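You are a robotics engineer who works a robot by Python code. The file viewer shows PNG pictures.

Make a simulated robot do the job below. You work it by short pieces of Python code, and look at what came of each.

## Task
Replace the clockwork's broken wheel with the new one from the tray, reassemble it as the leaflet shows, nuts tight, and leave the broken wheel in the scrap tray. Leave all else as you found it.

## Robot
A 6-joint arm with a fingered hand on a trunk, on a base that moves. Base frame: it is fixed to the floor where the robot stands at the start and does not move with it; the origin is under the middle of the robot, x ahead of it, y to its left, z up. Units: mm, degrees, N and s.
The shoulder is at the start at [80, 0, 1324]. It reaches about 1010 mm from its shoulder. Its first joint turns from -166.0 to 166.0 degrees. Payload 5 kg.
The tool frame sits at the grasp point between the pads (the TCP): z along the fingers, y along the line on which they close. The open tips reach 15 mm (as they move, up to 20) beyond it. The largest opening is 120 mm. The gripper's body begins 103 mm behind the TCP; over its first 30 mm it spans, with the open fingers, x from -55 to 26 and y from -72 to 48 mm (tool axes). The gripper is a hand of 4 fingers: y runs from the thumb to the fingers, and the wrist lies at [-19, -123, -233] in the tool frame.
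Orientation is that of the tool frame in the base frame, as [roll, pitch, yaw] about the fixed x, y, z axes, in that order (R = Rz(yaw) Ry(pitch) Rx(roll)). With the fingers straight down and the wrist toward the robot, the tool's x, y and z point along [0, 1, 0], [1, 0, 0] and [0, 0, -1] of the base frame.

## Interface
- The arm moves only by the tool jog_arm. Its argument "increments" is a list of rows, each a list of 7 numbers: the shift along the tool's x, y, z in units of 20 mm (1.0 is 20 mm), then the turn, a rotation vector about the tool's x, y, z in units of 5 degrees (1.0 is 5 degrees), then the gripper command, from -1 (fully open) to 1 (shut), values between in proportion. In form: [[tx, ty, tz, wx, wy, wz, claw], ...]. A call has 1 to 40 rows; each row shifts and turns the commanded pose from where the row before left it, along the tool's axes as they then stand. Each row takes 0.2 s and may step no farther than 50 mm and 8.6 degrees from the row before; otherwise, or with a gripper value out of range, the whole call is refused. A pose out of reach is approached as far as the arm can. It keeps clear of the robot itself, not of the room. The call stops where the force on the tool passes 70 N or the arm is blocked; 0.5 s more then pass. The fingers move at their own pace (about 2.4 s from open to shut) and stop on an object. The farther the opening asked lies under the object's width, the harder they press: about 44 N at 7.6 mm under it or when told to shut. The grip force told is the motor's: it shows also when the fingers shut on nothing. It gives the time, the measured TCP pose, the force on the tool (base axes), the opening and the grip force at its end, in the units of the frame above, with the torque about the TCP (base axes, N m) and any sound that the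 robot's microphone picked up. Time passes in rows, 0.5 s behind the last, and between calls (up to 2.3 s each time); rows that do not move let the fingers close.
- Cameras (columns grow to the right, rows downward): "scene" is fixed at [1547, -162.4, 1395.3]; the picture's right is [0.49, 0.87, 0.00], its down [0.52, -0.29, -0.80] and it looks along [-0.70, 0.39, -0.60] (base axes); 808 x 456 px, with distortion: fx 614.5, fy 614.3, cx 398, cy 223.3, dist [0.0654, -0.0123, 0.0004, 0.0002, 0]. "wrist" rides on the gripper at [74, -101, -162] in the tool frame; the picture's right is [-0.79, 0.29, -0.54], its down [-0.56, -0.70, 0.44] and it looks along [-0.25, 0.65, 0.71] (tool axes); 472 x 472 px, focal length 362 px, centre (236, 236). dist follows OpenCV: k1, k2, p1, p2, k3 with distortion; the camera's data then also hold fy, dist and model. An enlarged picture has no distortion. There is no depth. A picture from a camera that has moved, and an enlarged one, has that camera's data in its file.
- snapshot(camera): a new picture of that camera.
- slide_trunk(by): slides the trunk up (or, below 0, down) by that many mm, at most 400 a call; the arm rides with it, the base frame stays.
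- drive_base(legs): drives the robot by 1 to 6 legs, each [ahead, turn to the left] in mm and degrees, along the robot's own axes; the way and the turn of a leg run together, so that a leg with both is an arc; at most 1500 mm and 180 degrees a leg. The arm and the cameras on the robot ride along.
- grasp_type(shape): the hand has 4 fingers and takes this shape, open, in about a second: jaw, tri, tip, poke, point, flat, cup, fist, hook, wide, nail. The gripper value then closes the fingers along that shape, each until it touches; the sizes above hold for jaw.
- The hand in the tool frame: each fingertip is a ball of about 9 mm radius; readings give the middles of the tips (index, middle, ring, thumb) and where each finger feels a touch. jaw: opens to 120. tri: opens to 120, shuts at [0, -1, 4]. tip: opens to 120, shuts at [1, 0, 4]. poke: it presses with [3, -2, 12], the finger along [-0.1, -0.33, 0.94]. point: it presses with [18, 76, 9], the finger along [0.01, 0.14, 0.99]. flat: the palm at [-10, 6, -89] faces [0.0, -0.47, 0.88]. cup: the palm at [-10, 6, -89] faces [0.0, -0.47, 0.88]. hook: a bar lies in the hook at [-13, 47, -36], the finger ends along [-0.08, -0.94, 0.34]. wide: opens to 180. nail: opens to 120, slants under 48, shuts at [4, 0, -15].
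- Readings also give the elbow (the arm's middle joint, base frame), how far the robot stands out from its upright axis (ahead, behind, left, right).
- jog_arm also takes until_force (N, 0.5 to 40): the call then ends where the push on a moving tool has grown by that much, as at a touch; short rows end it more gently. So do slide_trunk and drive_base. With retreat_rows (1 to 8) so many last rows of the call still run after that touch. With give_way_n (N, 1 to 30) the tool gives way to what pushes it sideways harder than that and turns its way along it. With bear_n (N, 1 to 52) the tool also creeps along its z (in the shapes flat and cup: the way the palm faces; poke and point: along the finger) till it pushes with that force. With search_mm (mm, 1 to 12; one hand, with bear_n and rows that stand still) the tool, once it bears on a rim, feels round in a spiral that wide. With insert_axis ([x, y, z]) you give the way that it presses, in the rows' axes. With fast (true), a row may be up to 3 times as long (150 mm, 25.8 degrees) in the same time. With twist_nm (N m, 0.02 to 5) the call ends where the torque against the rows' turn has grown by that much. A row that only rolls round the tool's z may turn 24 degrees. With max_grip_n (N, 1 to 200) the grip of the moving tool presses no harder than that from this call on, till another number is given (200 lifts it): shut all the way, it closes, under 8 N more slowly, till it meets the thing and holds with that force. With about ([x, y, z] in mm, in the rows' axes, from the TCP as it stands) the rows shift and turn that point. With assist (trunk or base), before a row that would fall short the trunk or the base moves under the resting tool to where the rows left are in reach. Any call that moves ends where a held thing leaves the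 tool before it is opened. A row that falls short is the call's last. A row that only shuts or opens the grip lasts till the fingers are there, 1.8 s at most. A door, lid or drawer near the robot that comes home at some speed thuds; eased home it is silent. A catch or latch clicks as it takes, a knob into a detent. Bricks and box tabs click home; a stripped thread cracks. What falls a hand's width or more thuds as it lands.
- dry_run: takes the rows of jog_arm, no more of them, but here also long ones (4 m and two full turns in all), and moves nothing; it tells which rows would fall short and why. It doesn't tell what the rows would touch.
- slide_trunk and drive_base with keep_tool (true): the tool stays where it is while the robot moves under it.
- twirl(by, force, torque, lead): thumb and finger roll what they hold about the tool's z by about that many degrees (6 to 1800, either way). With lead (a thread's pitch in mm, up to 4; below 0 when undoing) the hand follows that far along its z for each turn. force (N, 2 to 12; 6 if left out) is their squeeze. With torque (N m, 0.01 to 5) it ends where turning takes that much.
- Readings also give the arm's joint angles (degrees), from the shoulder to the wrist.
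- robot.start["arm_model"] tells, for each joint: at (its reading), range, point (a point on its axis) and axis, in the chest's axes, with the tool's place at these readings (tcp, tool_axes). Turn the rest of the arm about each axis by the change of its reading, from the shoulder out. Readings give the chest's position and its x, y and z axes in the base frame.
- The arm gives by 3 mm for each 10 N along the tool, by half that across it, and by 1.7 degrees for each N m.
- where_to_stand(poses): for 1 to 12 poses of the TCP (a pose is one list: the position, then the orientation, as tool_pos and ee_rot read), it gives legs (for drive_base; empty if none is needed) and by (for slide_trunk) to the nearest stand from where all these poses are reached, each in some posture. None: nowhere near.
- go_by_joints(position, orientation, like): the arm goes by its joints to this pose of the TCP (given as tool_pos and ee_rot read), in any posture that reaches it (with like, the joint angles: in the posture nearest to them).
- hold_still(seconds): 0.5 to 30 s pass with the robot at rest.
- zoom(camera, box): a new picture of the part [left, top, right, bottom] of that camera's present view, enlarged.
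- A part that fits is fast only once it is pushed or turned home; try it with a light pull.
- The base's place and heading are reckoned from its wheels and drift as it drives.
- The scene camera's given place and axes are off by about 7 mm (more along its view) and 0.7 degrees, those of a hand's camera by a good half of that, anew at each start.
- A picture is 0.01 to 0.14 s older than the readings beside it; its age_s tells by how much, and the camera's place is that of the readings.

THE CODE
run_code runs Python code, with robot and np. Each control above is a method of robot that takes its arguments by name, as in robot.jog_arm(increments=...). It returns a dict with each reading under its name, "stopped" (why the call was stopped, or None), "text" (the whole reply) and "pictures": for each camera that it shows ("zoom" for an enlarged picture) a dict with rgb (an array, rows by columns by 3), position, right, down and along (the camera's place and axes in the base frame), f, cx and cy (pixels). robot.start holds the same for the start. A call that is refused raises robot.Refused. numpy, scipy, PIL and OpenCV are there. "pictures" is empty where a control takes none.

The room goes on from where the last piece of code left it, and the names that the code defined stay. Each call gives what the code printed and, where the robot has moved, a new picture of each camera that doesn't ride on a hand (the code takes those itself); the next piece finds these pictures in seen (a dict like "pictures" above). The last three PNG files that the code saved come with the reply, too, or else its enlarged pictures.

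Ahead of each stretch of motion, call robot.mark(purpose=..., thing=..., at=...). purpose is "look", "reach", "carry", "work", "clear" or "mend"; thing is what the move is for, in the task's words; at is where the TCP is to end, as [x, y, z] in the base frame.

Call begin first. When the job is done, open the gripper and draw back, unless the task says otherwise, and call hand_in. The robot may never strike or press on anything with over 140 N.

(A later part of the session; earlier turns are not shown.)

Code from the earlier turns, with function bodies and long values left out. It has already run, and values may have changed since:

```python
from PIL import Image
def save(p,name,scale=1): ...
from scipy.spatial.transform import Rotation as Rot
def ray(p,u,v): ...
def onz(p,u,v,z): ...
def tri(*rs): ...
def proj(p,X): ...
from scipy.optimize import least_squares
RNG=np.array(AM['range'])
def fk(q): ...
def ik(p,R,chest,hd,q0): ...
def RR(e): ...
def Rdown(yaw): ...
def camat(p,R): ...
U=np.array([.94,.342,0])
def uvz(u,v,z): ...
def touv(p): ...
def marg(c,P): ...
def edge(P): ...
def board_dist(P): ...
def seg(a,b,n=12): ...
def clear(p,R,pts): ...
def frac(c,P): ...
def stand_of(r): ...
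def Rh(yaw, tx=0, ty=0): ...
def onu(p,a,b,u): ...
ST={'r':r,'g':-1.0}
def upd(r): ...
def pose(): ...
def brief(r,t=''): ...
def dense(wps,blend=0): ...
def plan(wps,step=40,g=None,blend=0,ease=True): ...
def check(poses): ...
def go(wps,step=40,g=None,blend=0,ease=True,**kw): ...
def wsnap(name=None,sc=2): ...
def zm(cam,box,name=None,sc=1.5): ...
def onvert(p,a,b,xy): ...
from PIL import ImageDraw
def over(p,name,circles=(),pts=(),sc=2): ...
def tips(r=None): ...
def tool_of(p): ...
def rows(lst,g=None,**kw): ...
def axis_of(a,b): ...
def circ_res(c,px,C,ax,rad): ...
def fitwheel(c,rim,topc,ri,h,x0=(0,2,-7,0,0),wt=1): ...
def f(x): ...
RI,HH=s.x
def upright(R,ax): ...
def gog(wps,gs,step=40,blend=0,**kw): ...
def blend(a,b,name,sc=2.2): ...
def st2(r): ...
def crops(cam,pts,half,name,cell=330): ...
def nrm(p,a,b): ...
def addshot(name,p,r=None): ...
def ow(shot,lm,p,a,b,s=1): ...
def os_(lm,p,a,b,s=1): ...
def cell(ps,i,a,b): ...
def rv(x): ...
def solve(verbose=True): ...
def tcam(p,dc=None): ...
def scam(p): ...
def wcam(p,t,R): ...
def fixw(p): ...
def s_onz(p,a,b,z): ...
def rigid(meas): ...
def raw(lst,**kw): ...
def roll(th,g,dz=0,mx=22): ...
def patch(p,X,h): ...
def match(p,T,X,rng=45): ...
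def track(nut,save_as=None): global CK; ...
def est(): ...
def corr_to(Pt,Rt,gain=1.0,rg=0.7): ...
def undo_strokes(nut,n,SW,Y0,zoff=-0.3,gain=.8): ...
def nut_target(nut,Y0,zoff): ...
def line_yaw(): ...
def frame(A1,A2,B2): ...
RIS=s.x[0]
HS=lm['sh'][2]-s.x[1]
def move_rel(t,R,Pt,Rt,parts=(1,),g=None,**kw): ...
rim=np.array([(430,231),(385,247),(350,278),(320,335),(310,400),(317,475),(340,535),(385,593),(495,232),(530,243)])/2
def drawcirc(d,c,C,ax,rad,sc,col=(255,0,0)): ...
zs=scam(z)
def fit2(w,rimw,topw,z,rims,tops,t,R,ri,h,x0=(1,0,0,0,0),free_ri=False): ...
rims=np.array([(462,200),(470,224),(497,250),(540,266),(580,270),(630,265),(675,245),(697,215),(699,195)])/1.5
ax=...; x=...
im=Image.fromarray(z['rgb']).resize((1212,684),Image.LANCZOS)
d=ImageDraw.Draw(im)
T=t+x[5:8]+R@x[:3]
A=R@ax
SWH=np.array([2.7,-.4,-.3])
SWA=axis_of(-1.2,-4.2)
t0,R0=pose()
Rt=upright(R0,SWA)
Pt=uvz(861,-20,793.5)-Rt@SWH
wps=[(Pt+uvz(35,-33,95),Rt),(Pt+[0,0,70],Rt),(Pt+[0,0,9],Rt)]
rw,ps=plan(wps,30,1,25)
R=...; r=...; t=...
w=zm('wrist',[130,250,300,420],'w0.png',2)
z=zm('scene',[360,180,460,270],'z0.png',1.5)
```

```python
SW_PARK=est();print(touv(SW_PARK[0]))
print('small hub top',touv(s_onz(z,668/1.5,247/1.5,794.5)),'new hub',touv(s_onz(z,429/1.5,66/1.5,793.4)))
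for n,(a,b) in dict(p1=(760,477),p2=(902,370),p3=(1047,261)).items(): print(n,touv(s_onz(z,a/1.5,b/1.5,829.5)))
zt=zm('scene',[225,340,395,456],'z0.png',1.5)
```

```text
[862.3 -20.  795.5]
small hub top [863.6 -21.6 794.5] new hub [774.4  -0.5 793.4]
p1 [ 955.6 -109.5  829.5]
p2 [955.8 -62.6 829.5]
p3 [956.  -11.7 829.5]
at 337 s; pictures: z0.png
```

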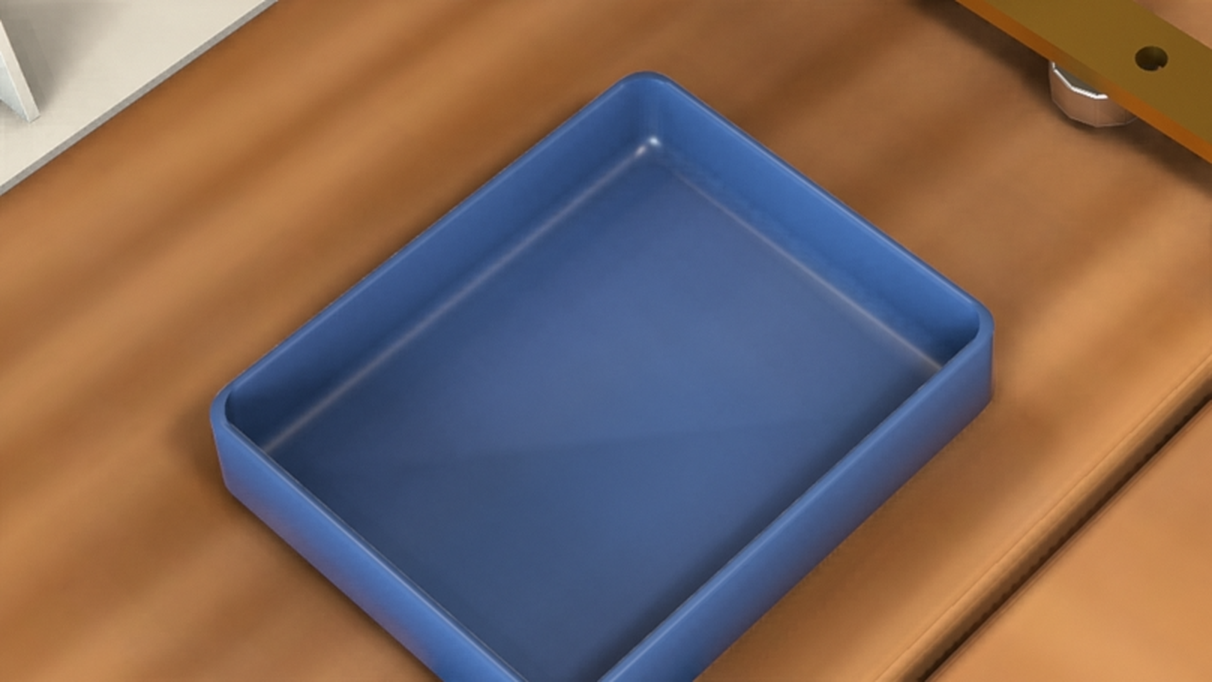

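```python
b=s_onz(zt,990/1.5,398/1.5,750);top=onvert(scam(zt),993/1.5,322/1.5,b);print('right corner',touv(b),touv(top))
b=s_onz(zt,224/1.5,482/1.5,750);top2=onvert(scam(zt),210/1.5,412/1.5,b);print('left corner',touv(b),touv(top2))
zr=(top[2]+top2[2])/2
for n,(a,b) in dict(far=(645,62),right=(1003,318),left=(200,412),e1=(432,681),e2=(600,681)).items(): print(n,touv(s_onz(zt,a/1.5,b/1.5,zr)))
print('floor corner',touv(s_onz(zt,653/1.5,142/1.5,753)))
r=ST['r'];ch=np.array(r['chest position']);hd=r['robot x, y, heading'][2];q0=np.array(r['joint angles']);print(touv(ch))
for dz in (0,-100,-140,-200,-260,-320):
  for yaw,tx in ((-90,0),(-90,-5),(-90,-10),(-90,-20),(-100,0),(-80,0)):
    P=uvz(990,-385,792);q,e,pts=ik(P,Rh(yaw,tx),ch+[0,0,dz],hd,[-110,40,0,40,0,-60,0])
    if e<8: print(dz,yaw,tx,round(e,1),np.round(q),'elbow',np.round(touv(pts[3])),'wrist',np.round(touv(pts[5])),round(clear(P,Rh(yaw,tx),pts)))
```

```text
right corner [1048.8 -336.7  750. ] [1049.3 -336.2  775.2]
left corner [ 943.2 -456.1  750. ] [ 943.2 -456.   773.1]
far [ 942.5 -333.8  774.2]
right [1049.6 -333.5  774.2]
left [ 942.4 -457.7  774.2]
e1 [1024.2 -467.4  774.2]
e2 [1048.2 -446.6  774.2]
floor corner [ 946.4 -336.8  753. ]
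[1029.9  430.2 1443.2]
-100 -90 -5 2.8 [-96.  59.   0.  12.  -3. -28.   4.] elbow [ 962.   69. 1164.] wrist [ 971. -239. 1013.] 107
-100 -90 -10 0.0 [-96.  50.   0.  28.  -3. -31.   3.] elbow [ 961.  100. 1110.] wrist [ 971. -224. 1000.] 104
-100 -90 -20 0.0 [-96.  41.   0.  40.  -4. -24.   5.] elbow [ 960.  139. 1062.] wrist [ 971. -190.  969.] 103
-140 -90 0 0.6 [-96.  63.   0.  12.  -2. -38.   3.] elbow [ 962.   56. 1152.] wrist [ 971. -261. 1025.] 108
-140 -90 -5 0.0 [-96.  52.   0.  34.  -2. -43.   3.] elbow [ 961.   93. 1081.] wrist [ 971. -242. 1013.] 104
-140 -90 -10 0.0 [-96.  46.   0.  42.  -2. -41.   3.] elbow [ 960.  115. 1050.] wrist [ 971. -224. 1000.] 102
-140 -90 -20 0.0 [-96.  39.   0.  50.  -3. -32.   4.] elbow [ 960.  149. 1012.] wrist [ 971. -190.  969.] 106
-140 -100 0 0.2 [-98.  63.   0.  12. -13. -39.  21.] elbow [ 973.   57. 1152.] wrist [ 993. -260. 1025.] 127
-140 -80 0 4.0 [-94.  63.   0.  12.  10. -38. -15.] elbow [ 950.   56. 1152.] wrist [ 951. -262. 1025.] 87
-200 -90 0 0.0 [-96.  55.   0.  38.  -1. -56.   2.] elbow [ 961.   79. 1044.] wrist [ 971. -262. 1025.] 102
-200 -90 -5 0.0 [-96.  50.   0.  47.  -1. -55.   2.] elbow [ 961.  100. 1011.] wrist [ 971. -242. 1013.] 101
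-200 -90 -10 0.0 [-96.  46.   0.  53.  -2. -52.   2.] elbow [960. 118. 986.] wrist [ 971. -224. 1000.] 103
-200 -90 -20 0.0 [-96.  39.   0.  61.  -2. -43.   3.] elbow [960. 152. 950.] wrist [ 971. -190.  969.] 110
-200 -100 0 0.0 [-98.  55.   0.  38. -10. -58.  16.] elbow [ 972.   80. 1042.] wrist [ 993. -261. 1025.] 118
-200 -80 0 0.0 [-94.  57.   0.  35.   7. -55. -12.] elbow [ 950.   73. 1054.] wrist [ 950. -268. 1025.] 87
-260 -90 0 0.0 [-96.  56.   0.  47.  -1. -66.   2.] elbow [961.  78. 987.] wrist [ 971. -262. 1025.] 101
-260 -90 -5 0.0 [-96.  51.   0.  55.  -1. -64.   2.] elbow [961.  95. 958.] wrist [ 971. -242. 1013.] 103
-260 -90 -10 0.0 [-96.  47.   0.  61.  -2. -61.   2.] elbow [960. 112. 934.] wrist [ 971. -224. 1000.] 106
-260 -90 -20 0.0 [-96.  40.   0.  69.  -2. -52.   2.] elbow [960. 144. 897.] wrist [ 971. -190.  969.] 112
-260 -100 0 0.0 [-98.  56.   0.  47.  -9. -67.  14.] elbow [972.  79. 986.] wrist [ 993. -261. 1025.] 117
-260 -80 0 0.0 [-94.  57.   0.  45.   7. -65. -11.] elbow [950.  73. 994.] wrist [ 950. -268. 1025.] 85
-320 -90 0 0.0 [-96.  58.   0.  52.  -1. -74.   2.] elbow [961.  70. 942.] wrist [ 971. -262. 1025.] 103
-320 -90 -5 0.0 [-96.  54.   0.  60.  -1. -71.   2.] elbow [961.  85. 914.] wrist [ 971. -242. 1013.] 106
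-320 -90 -10 0.0 [-96.  50.   0.  65.  -1. -68.   2.] elbow [961. 100. 890.] wrist [ 971. -224. 1000.] 107
-320 -90 -20 0.0 [-96.  43.   0.  74.  -2. -60.   2.] elbow [960. 131. 851.] wrist [ 971. -190.  969.] 112
-320 -100 0 0.0 [-98.  58.   0.  53.  -8. -75.  13.] elbow [973.  70. 941.] wrist [ 993. -261. 1025.] 120
-320 -80 0 0.0 [-94.  59.   0.  50.   6. -73. -10.] elbow [950.  66. 949.] wrist [ 950. -268. 1025.] 86
at 337 s; pictures: none, as the robot has not moved
```

```python
P2=uvz(955.8,-62.6,819.4);P1=uvz(955.6,-109.5,819.4);P3=uvz(956.0,-11.7,819.4)
t,R=pose();up=R.T@np.array([0,0,1.])
robot.mark(purpose='clear',thing='small wheel',at=[float(x) for x in t+[0,0,30]])
r=raw([(0,0,0,0,0,0,.62),(0,0,0,0,0,0,.62),(*(up*6),0,0,0,.62),(*(up*14),0,0,0,.62)])
Rg=Rh(-135,-2.5);HUBM=np.array([1.2,0.3,-5.]);Pg=P2-Rg@HUBM
robot.mark(purpose='reach',thing='broken wheel',at=[float(x) for x in Pg])
t,R=pose()
wps=[(t+[0,0,50],Rg),(Pg+[0,0,54],Rg),(Pg+[0,0,30],Rg)]
rw,ps=plan(wps,32,.55,20);check(ps);print([np.round(touv(p)) for p,_ in ps])
r=go(wps,32,.55,20)
print(r['fingertips'],touv(est()[0]),touv(Pg))
w=zm('wrist',[100,250,300,450],'w0.png',2);z=zm('scene',[375,185,485,285],'z0.png',1.5)
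```

```text
stop: None | uvz [860.7 -17.3 812. ] rot [175.8, -1.5, -24.8] F [0.0, -0.6, -0.6] T [-0.02, -0.04, 0.01] w 20.6 gf 0.1
err,clear,elbow,wrist [(0, 51, 104, -69), (0, 40, 108, -74), (0, 42, 108, -78), (0, 51, 106, -80), (0, 66, 104, -82), (0, 85, 100, -81), (0, 89, 99, -80)]
[array([861., -17., 826.]), array([863., -18., 853.]), array([885., -29., 864.]), array([910., -40., 865.]), array([935., -52., 867.]), array([956., -62., 856.]), array([956., -62., 844.])]
 stop: None | uvz [955.3 -62.3 846.6] rot [177.5, 0.0, -24.9] F [-0.1, 0.0, 0.2] T [-0.01, 0.02, -0.01] w 23.9 gf 0.0
[[0.8, 22.0, 4.9], [-11.8, -4.5, -56.0], [-33.0, -7.5, -65.9], [-0.2, -24.2, 3.8]] [956.3 -63.2 846.7] [955.5 -61.7 814.4]
at 341 s; pictures: scene, w0.png, z0.png
```

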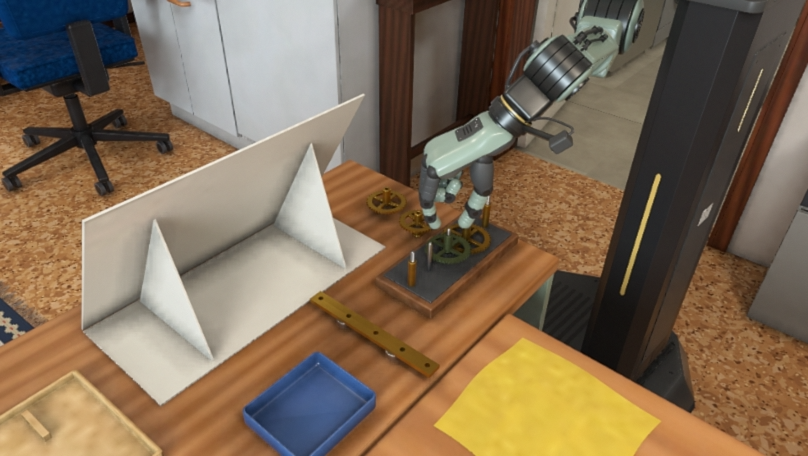

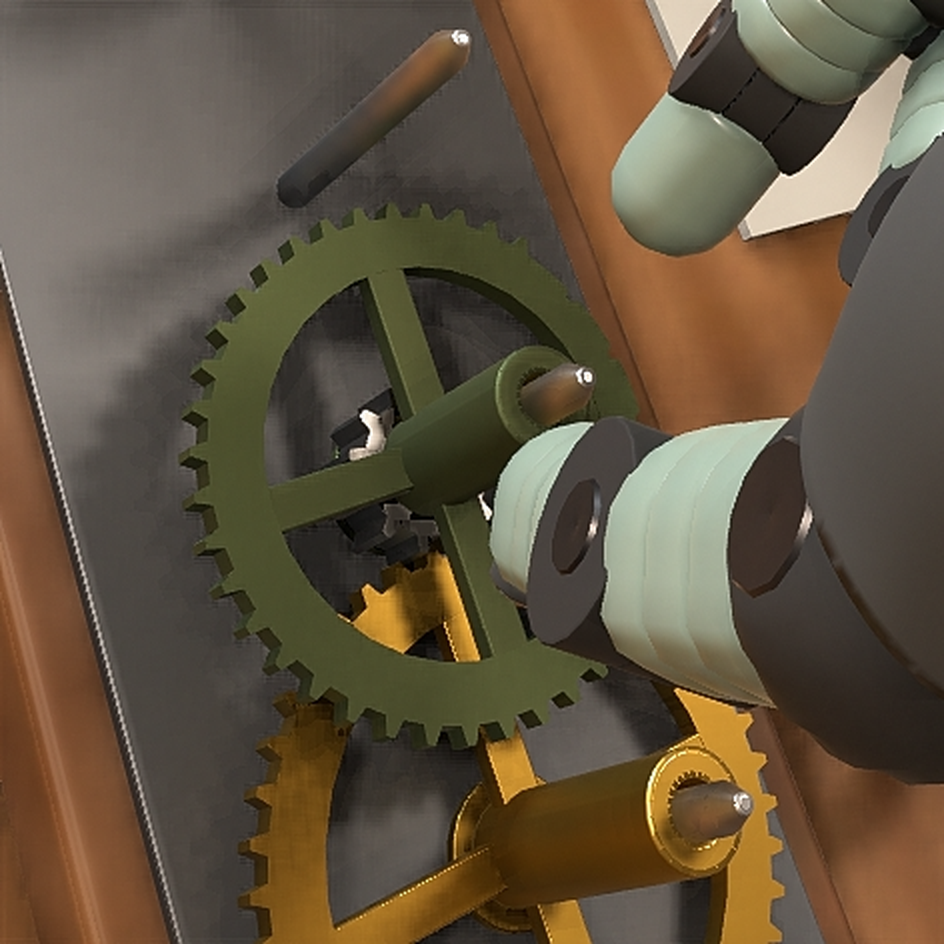

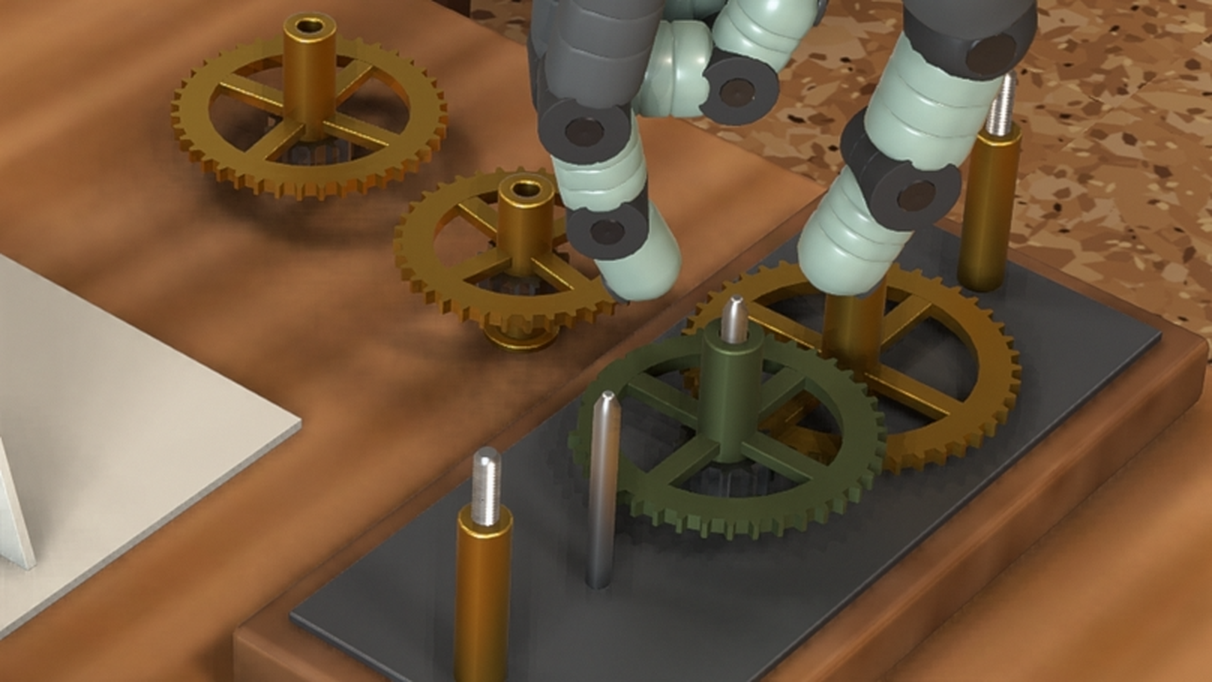

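```python
def locate(w,obs,sc=2,prior=.15):
    t,R=est();c=tcam(w)
    def f(x):
        Rn=R@Rot.from_rotvec(np.radians(x[3:6])).as_matrix();o=[]
        for X,(a,b) in obs:
            oo,d=ray(c,a/sc,b/sc);o+=list(np.cross(Rn.T@(X-t-x[:3])-oo,d))
        return np.r_[o,prior*x[:3],3*x[3:6]]
    s=least_squares(f,np.zeros(6));print('locate',np.round(touv(s.x[:3]),2),np.round(s.x[3:],2),'res',np.round(s.fun[:-6],1))
    return t+s.x[:3],R@Rot.from_rotvec(np.radians(s.x[3:6])).as_matrix()
TIP=np.array([0,0,10.1])
t,R=locate(w,[(P1+TIP,(460,38)),(P2+TIP,(585,377)),(P3+TIP,(742,803))])
print(touv(t),'hub in tool',R.T@(P2-t))
lst=move_rel(t,R,Pg,Rg,parts=([.7,.7,.3],[.3,.3,.3],[0,0,.22],[0,0,.12],[0,0,.06]),g=.55)
r=raw(lst,until_force=4)
print(r['touch'])
w=zm('wrist',[130,250,300,420],'w0.png',2);z=zm('scene',[390,205,480,280],'z0.png',1.5)
t,R=est();print('hub in tool',R.T@(P2-t))
```

```text
locate [ 0.  -0.3 -0.3] [-0.  0.  0.] res [ 0.1  0.1 -0.  -0.   0.  -0.  -0.1 -0.1 -0. ]
[956.3 -63.4 846.4] hub in tool [-0.5 -1.8 26.9]
 stop: None | uvz [955.1 -60.8 814.7] rot [177.5, -0.1, -24.9] F [-0.5, -0.6, -0.3] T [0.0, -0.02, -0.03] w 23.9 gf 0.0
Traceback (most recent call last):
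  File "code112", line 15, in <module>
    print(r['touch'])
          ~^^^^^^^^^
KeyError: 'touch'
at 343 s; pictures: scene
```

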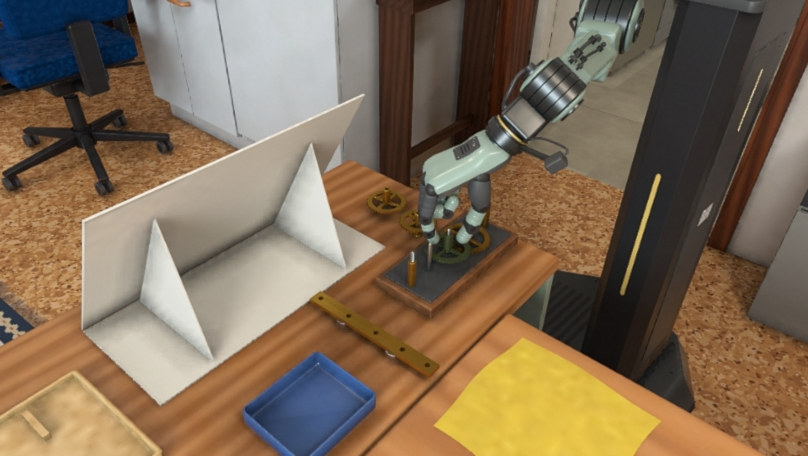

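```python
t,R=est();print('hub in tool',R.T@(P2-t))
r=raw([(0,0,0,0,0,0,1),(0,0,0,0,0,0,1),(0,0,0,0,0,0,1)],max_grip_n=10)
print(r.get('touch'),r['fingertips'],r.get('mean force'))
w=zm('wrist',[130,230,320,420],'w0.png',2);z=zm('scene',[390,205,480,280],'z0.png',1.5)
```

```text
hub in tool [ 1.5  0.1 -4.2]
 stop: None | uvz [955.1 -60.8 814.4] rot [177.5, -0.1, -24.9] F [0.1, -0.3, 0.2] T [0.03, 0.01, 0.01] w 6.2 gf 9.7
[[0.6, 6.2, 5.4], None, None, [1.8, -7.5, 3.6]] [[2.0, 11.4, 5.5], [-11.9, -4.2, -67.7], [-32.7, -6.8, -76.5], [0.0, -14.2, 4.1]] [0.07, 0.06, 0.37]
at 345 s; pictures: scene, w0.png, z0.png
```

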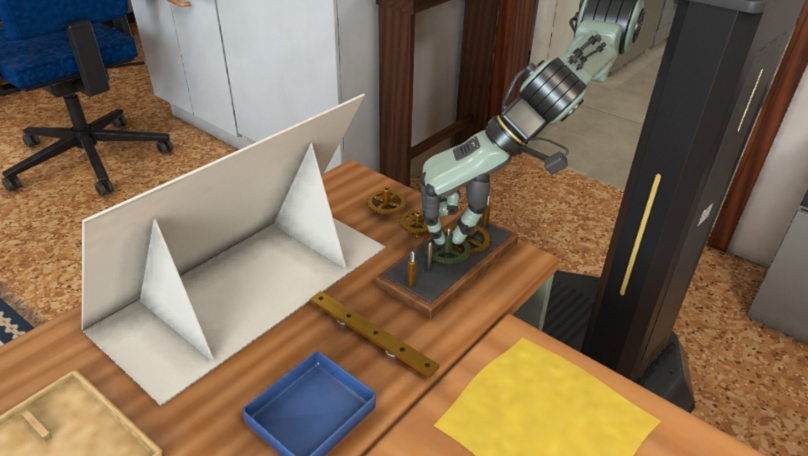

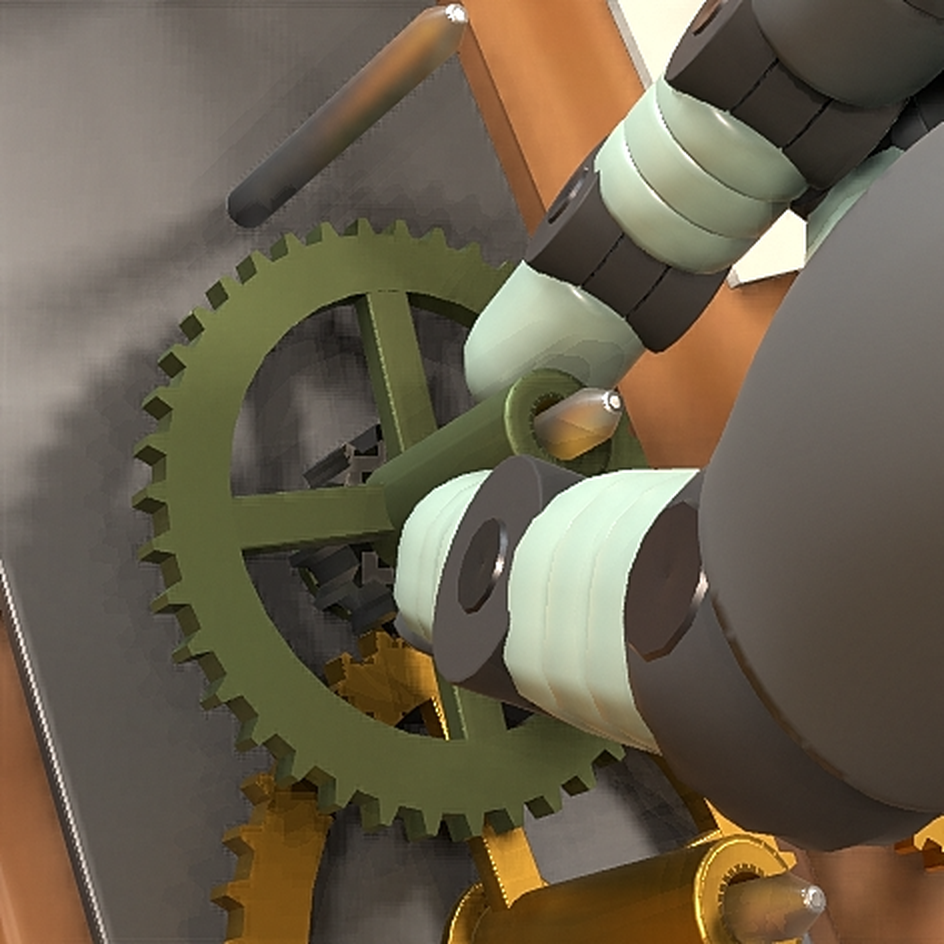

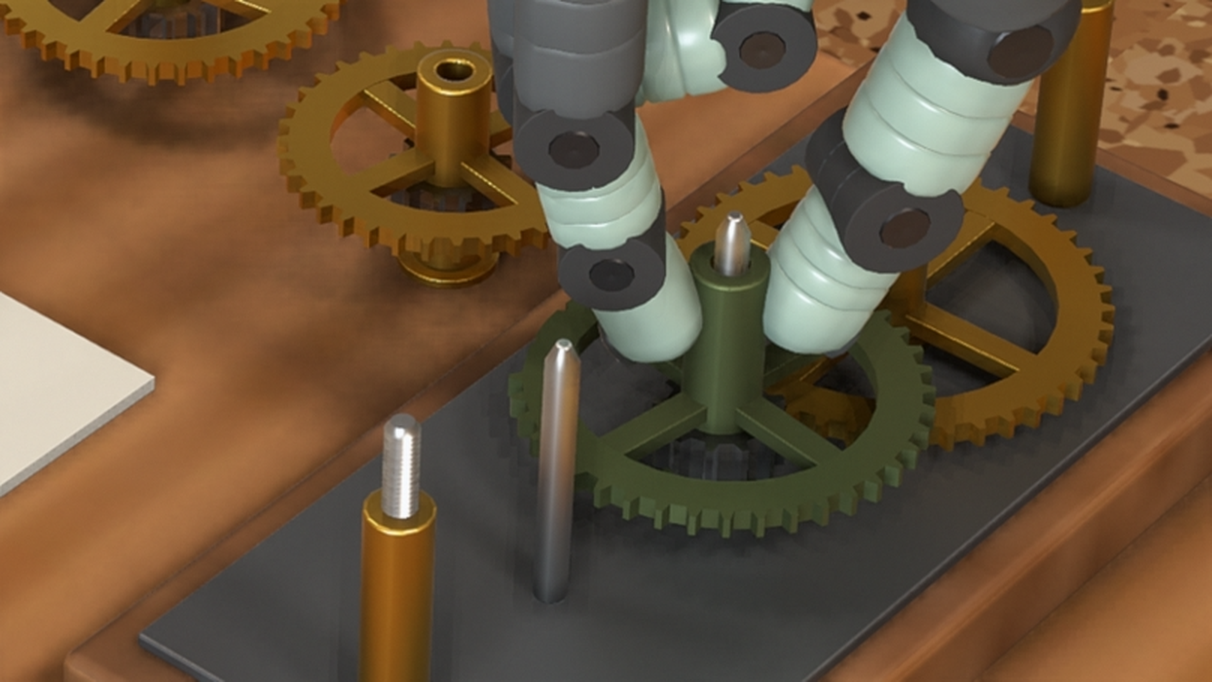

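```python
GW_W,GW_Z,GW_T=w,z,est()
GW_W2=zm('wrist',[175,305,245,385],'w1.png',2)
t,R=pose();up=R.T@np.array([0,0,1.])
robot.mark(purpose='carry',thing='broken wheel',at=[float(x) for x in uvz(995,-390,792)])
r=rows([tuple(up*d) for d in (2,4,6,8,10,10,10,10,8)],g=1,until_force=5,max_grip_n=10)
print(r.get('touch'),r.get('sound'))
w=zm('wrist',[130,250,300,420],'w0.png',2);z=zm('scene',[395,200,495,280],'z0.png',1.5)
```

```text
stop: None | uvz [953.5 -61.4 881.8] rot [177.5, -0.1, -24.9] F [0.3, -0.3, -1.3] T [-0.01, 0.0, -0.01] w 6.1 gf 9.6
[[0.5, 5.4, 5.2], None, None, [2.0, -8.2, 4.3]] None
at 348 s; pictures: scene, w1.png, w0.png, z0.png
```

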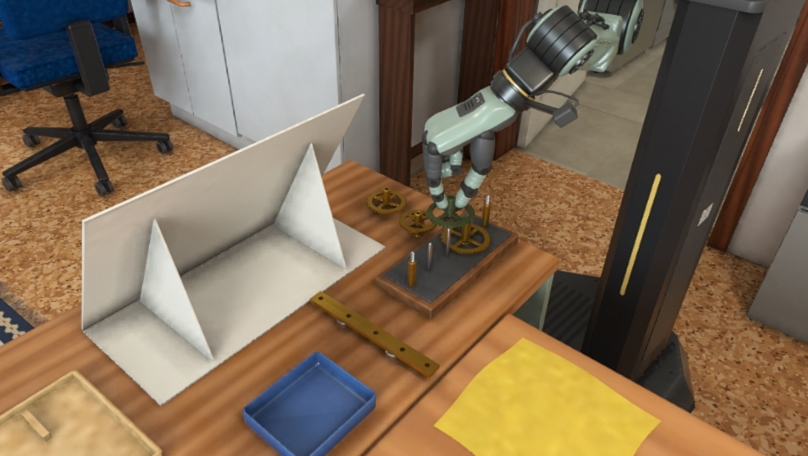

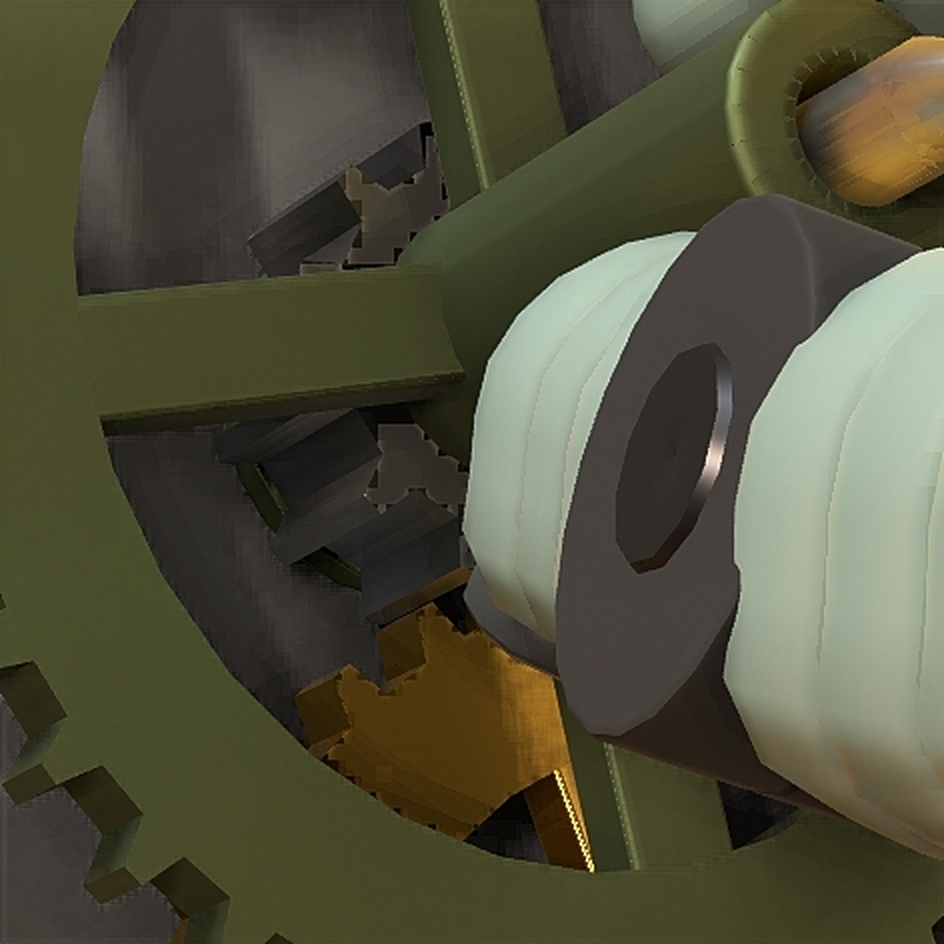

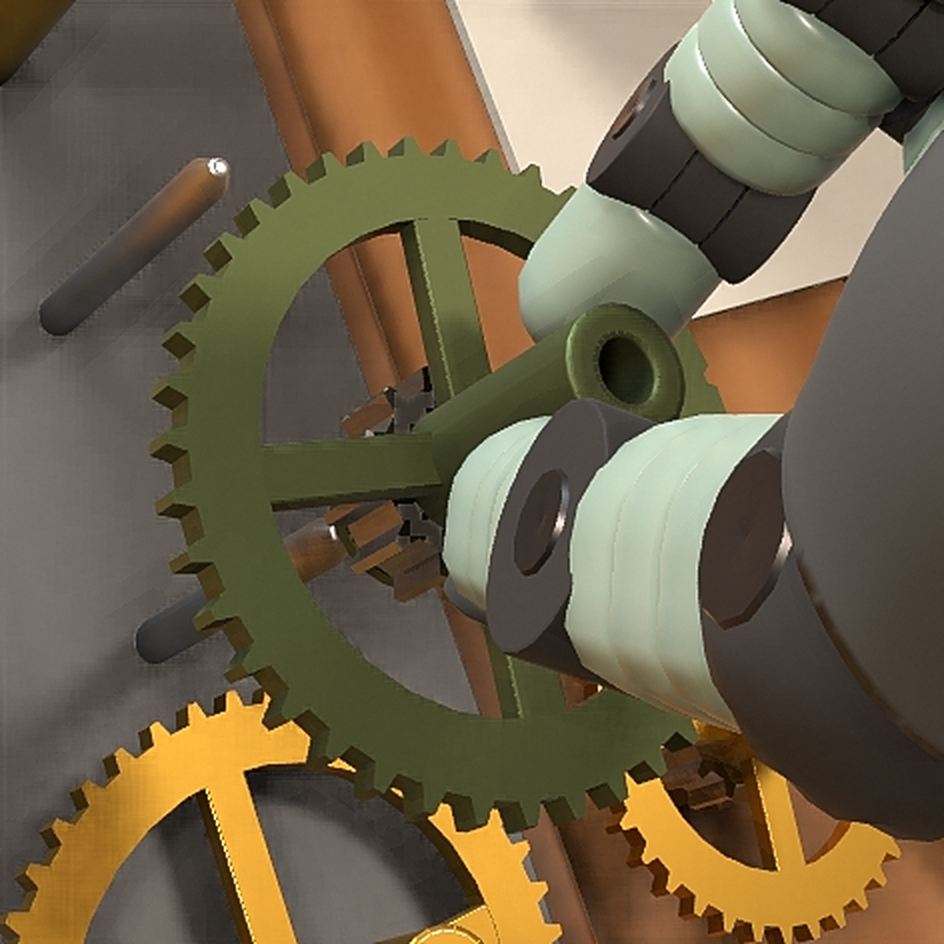

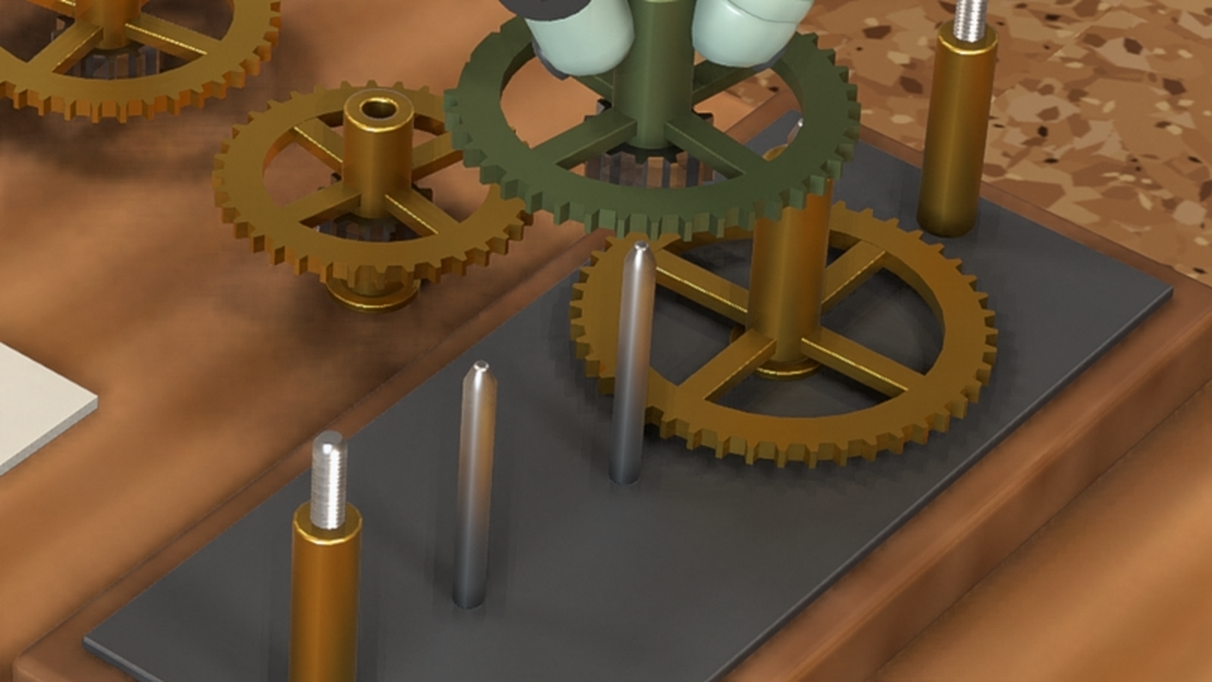

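```python
rim=np.array([(415,221),(355,237),(305,277),(272,345),(262,430),(272,510),(300,580),(345,645),(410,693),(470,714),(460,221),(520,237)])/2
x,res=fitwheel(tcam(w),rim,(627/2,365/2),RI,HH,x0=(1,0,-5,0,0));print(x,res)
GWH=x[:3];GWA=axis_of(*x[3:5])
Rt=upright(Rh(-92),GWA);DZ=185
Pt=uvz(995,-390,797.5)-Rt@GWH;print(touv(Pt),RNG)
t0,R0=pose();Rm=upright(Rh(-108),GWA)
wps=[(uvz(966,-150,915),Rm),(Pt+[0,0,DZ+14],Rt)]
rw,ps=plan(wps,40,1,40);check(ps);print(robot.dry_run(increments=rw)['text'])
print([np.round(touv(p)) for p,_ in ps])
```

```text
[-0.1  1.3 -3.  -0.6 -4. ] [-0.1  0.2  0.3 -0.2 -0.5 -0.2  0.   0.4  0.2 -0.  -0.1  0.  -0.   0.2
 -0.2]
[ 995.7 -389.1  794.4] [[-164.  164.]
 [ -66.  124.]
 [   0.    0.]
 [   2.  147.]
 [-164.  164.]
 [-115.  115.]
 [-172.  172.]]
err,clear,elbow,wrist [(0, 72, 104, -82), (0, 70, 103, -79), (0, 71, 102, -75), (0, 73, 99, -73), (0, 78, 94, -72), (0, 82, 88, -70), (0, 87, 81, -69), (0, 91, 73, -66), (0, 96, 63, -62), (0, 101, 50, -57), (0, 103, 44, -54)]
every row is in reach
fingertips at the last pose, as now bent (base frame): [[1074.0, -38.0, 989.0], [1054.0, -23.0, 1062.0], [1033.0, -26.0, 1070.0], [1064.0, -12.0, 988.0]]
[array([955., -74., 886.]), array([959., -98., 896.]), array([ 963., -123.,  905.]), array([ 966., -150.,  914.]), array([ 971., -186.,  927.]), array([ 976., -224.,  939.]), array([ 980., -261.,  952.]), array([ 985., -299.,  964.]), array([ 989., -337.,  976.]), array([ 994., -374.,  989.]), array([ 996., -389.,  993.])]
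at 348 s; pictures: scene
```

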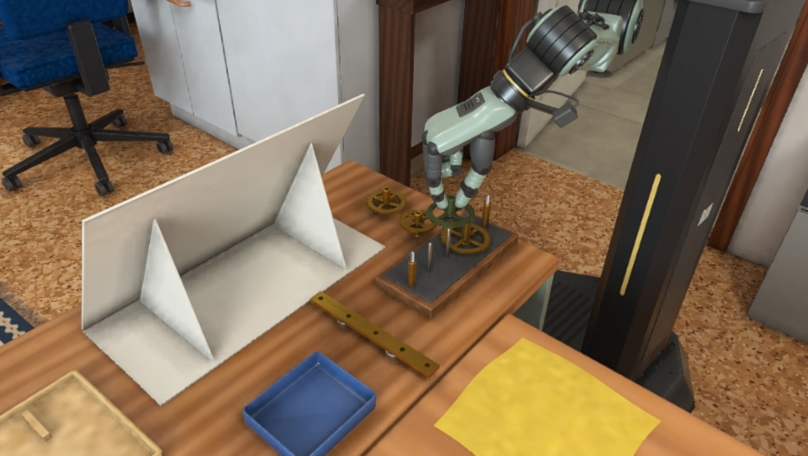

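```python
DZ=160
wps=[(uvz(966,-150,912),Rm),(Pt+[0,0,DZ+32],Rt)]
r=go(wps,40,1,40);print(r.get('touch'))
if not r['stopped']:
    z=zm('scene',[225,250,395,456],'z1.png',1.2)
    t,R=est();print('foot',touv(t+R@(GWH+44.5*GWA)))
    r=upd(robot.slide_trunk(by=-DZ));brief(r);print(r.get('touch'),r['chest position'])
    t,R=est();print('foot',touv(t+R@(GWH+44.5*GWA)))
w=wsnap('w0.png',2);z=zm('scene',[225,320,395,456],'z0.png',1.5)
```

```text
stop: None | uvz [ 993.2 -390.   985.9] rot [176.3, -0.7, 17.7] F [0.4, -0.4, -2.4] T [-0.04, 0.0, -0.02] w 6.1 gf 9.8
[[1.3, 6.2, 4.6], None, None, [0.6, -7.8, 4.1]]
foot [ 993.4 -391.   944.2]
 stop: None | uvz [ 993.3 -388.8  825.8] rot [176.3, -0.7, 17.7] F [0.3, 0.1, -1.1] T [-0.03, 0.02, 0.0] w 6.2 gf 9.7
[[1.6, 6.1, 4.9], None, None, [1.7, -7.8, 4.2]] [820.3, 755.7, 1283.8]
foot [ 993.2 -389.8  785.1]
at 354 s; pictures: scene, z1.png, w0.png, z0.png
```

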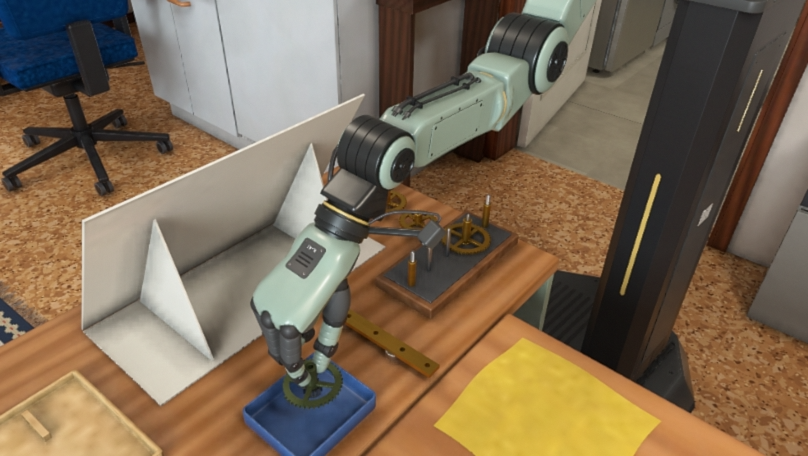

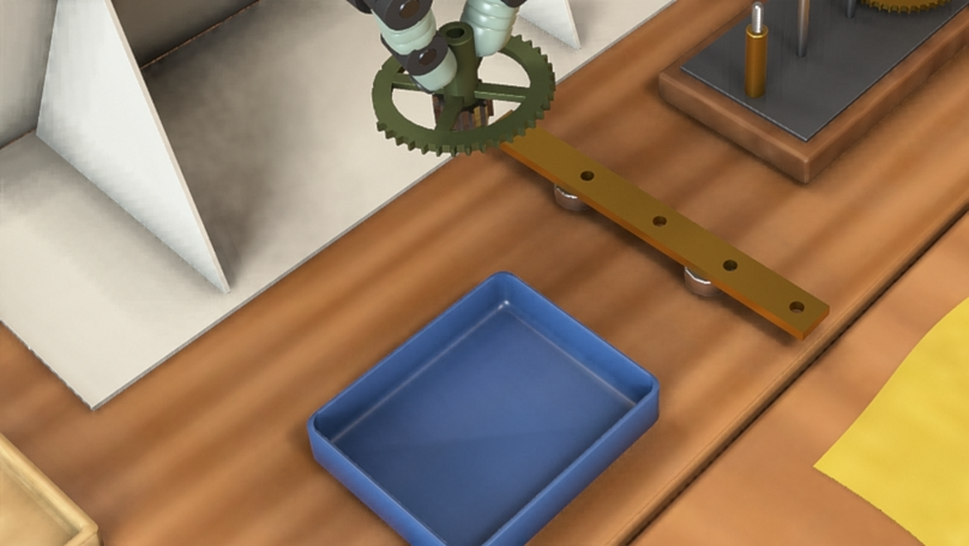

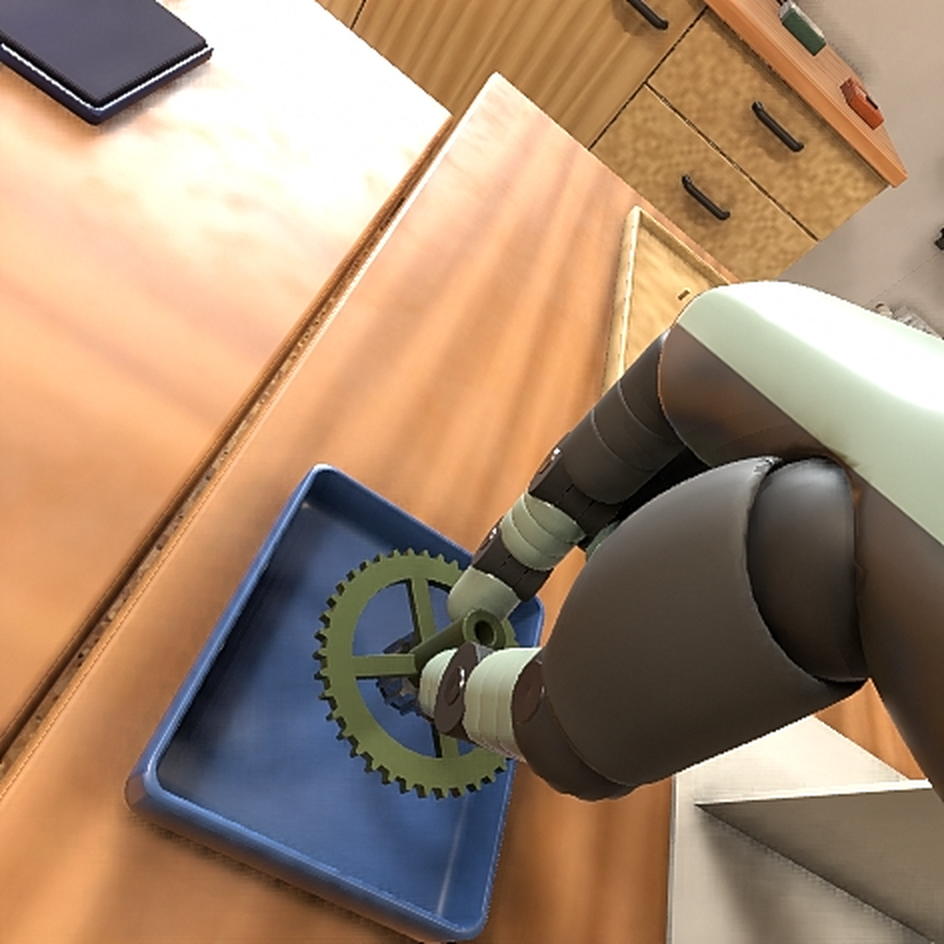

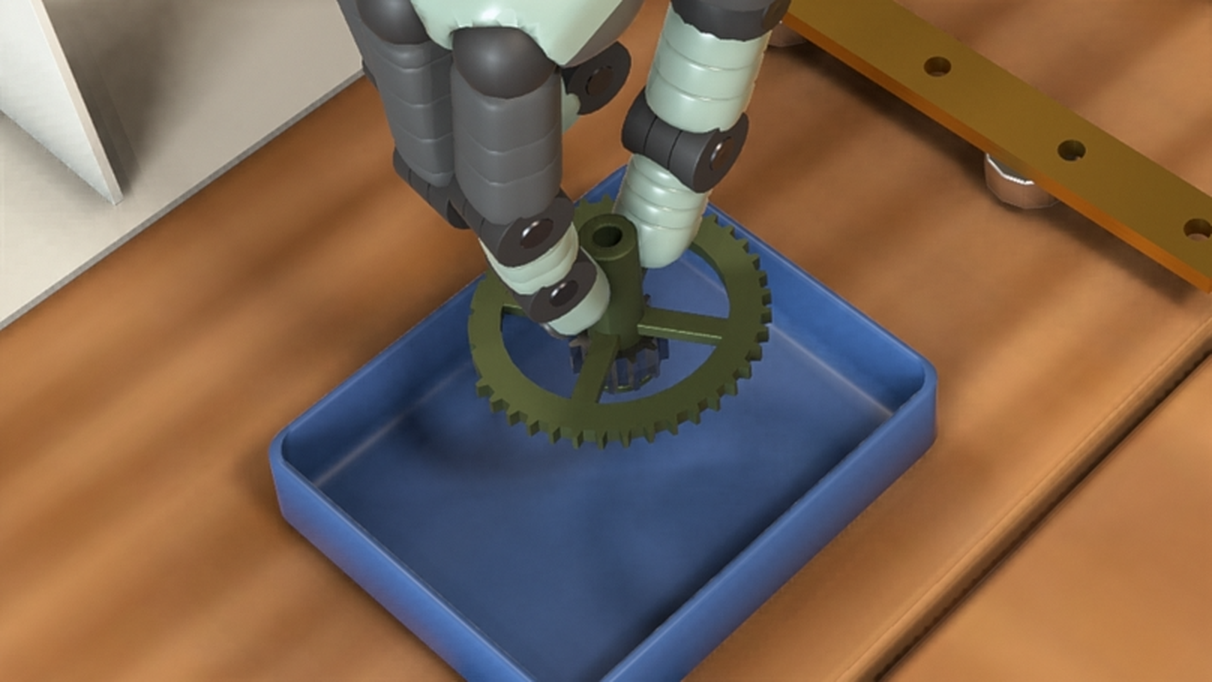

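```python
t,R=pose();dn=R.T@np.array([0,0,-1.]);du=R.T@U
lst=[tuple(dn*10+du*1),tuple(dn*9+du*1)]+[tuple(dn*d) for d in (5,3,2,1.5,1.2,1.2,1.2,1.2,1.2)]
print(robot.dry_run(increments=[[a/20 for a in x]+[0,0,0,1] for x in lst])['text'])
r=rows(lst,g=1,until_force=2.2)
t,R=est();print('foot',touv(t+R@(GWH+44.5*GWA)),r.get('touch'))
z=zm('scene',[245,340,385,456],'z0.png',1.5)
```

```text
every row is in reach
fingertips at the last pose, as now bent (base frame): [[1074.0, -36.0, 786.0], [1054.0, -22.0, 859.0], [1033.0, -26.0, 867.0], [1064.0, -11.0, 785.0]]
 stop: stopped in row 10: the force on the tool changed by as much as was asked; the commanded pose now lies on the row's line, as far along as the tool got | uvz [ 995.3 -388.2  793.3] rot [176.3, -0.7, 17.7] F [-1.0, 0.0, -1.0] T [-0.01, -0.03, 0.03] w 6.2 gf 10.1
foot [ 995.9 -389.4  752.2] [[0.5, 6.1, 4.9], None, None, [2.3, -7.8, 3.6]]
at 357 s; pictures: scene, z0.png
```

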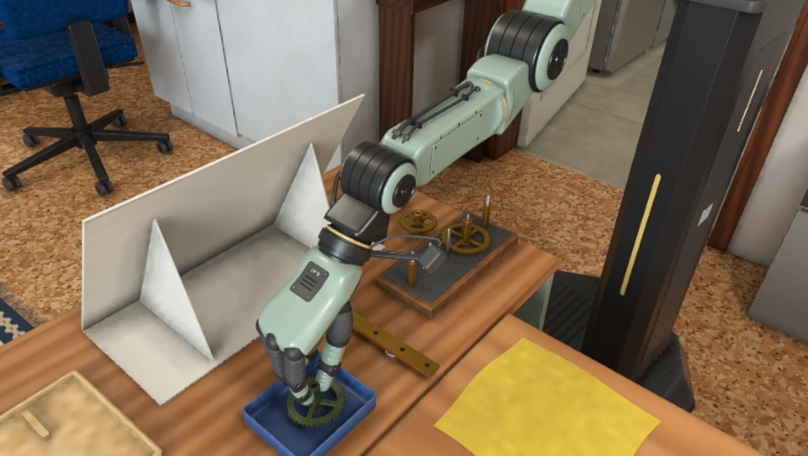

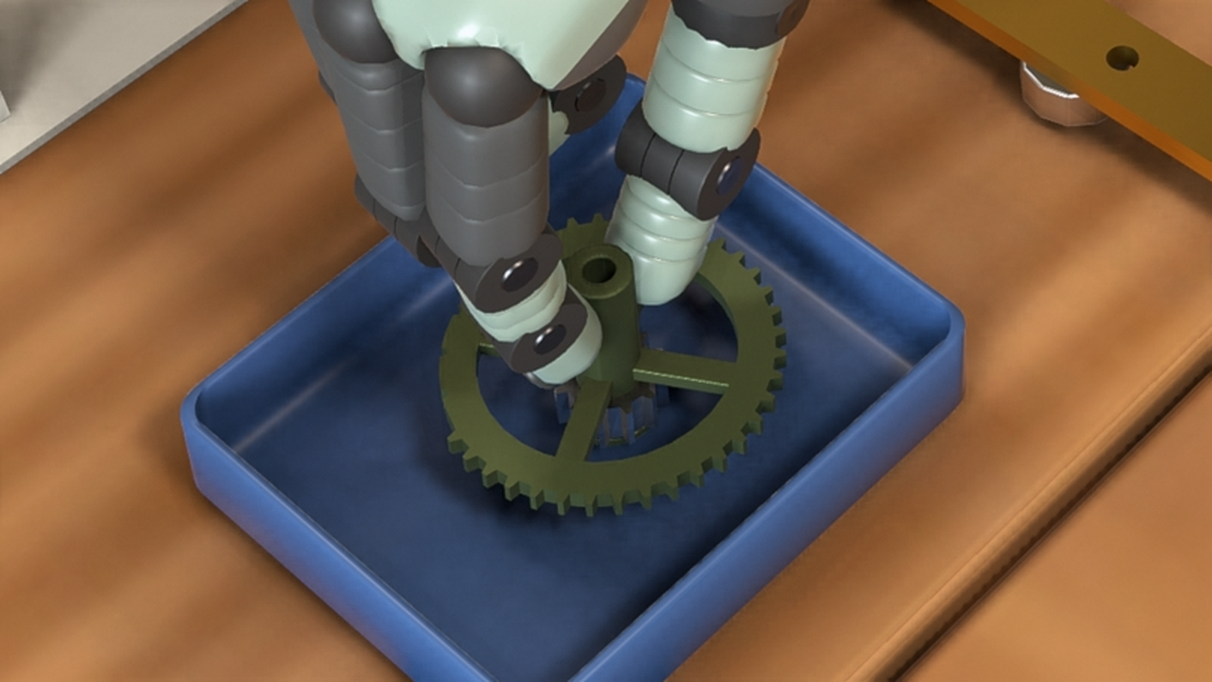

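```python
t,R=pose()
robot.mark(purpose='clear',thing='broken wheel',at=[float(x) for x in t+[0,0,160]])
r=raw([(0,0,0,0,0,0,.55),(0,0,0,0,0,0,.55)])
r=upd(robot.slide_trunk(by=160));brief(r);print(r['chest position'],r.get('sound'))
zg=zm('scene',[270,360,355,435],'z0.png',1.5)
zn=zm('scene',[360,182,412,222],'z1.png',1.5)
zl=zm('scene',[435,212,500,262],'z2.png',1.5)
```

```text
stop: None | uvz [ 995.3 -388.4  793. ] rot [176.3, -0.7, 17.7] F [0.1, 0.0, -0.4] T [-0.02, 0.02, 0.01] w 25.7 gf 0.1
 stop: None | uvz [ 995.5 -389.1  953.9] rot [176.3, -0.7, 17.7] F [0.5, -0.2, 0.1] T [0.0, 0.01, 0.01] w 25.7 gf 0.0
[821.3, 754.9, 1443.7] None
at 362 s; pictures: scene, z0.png, z1.png, z2.png
```

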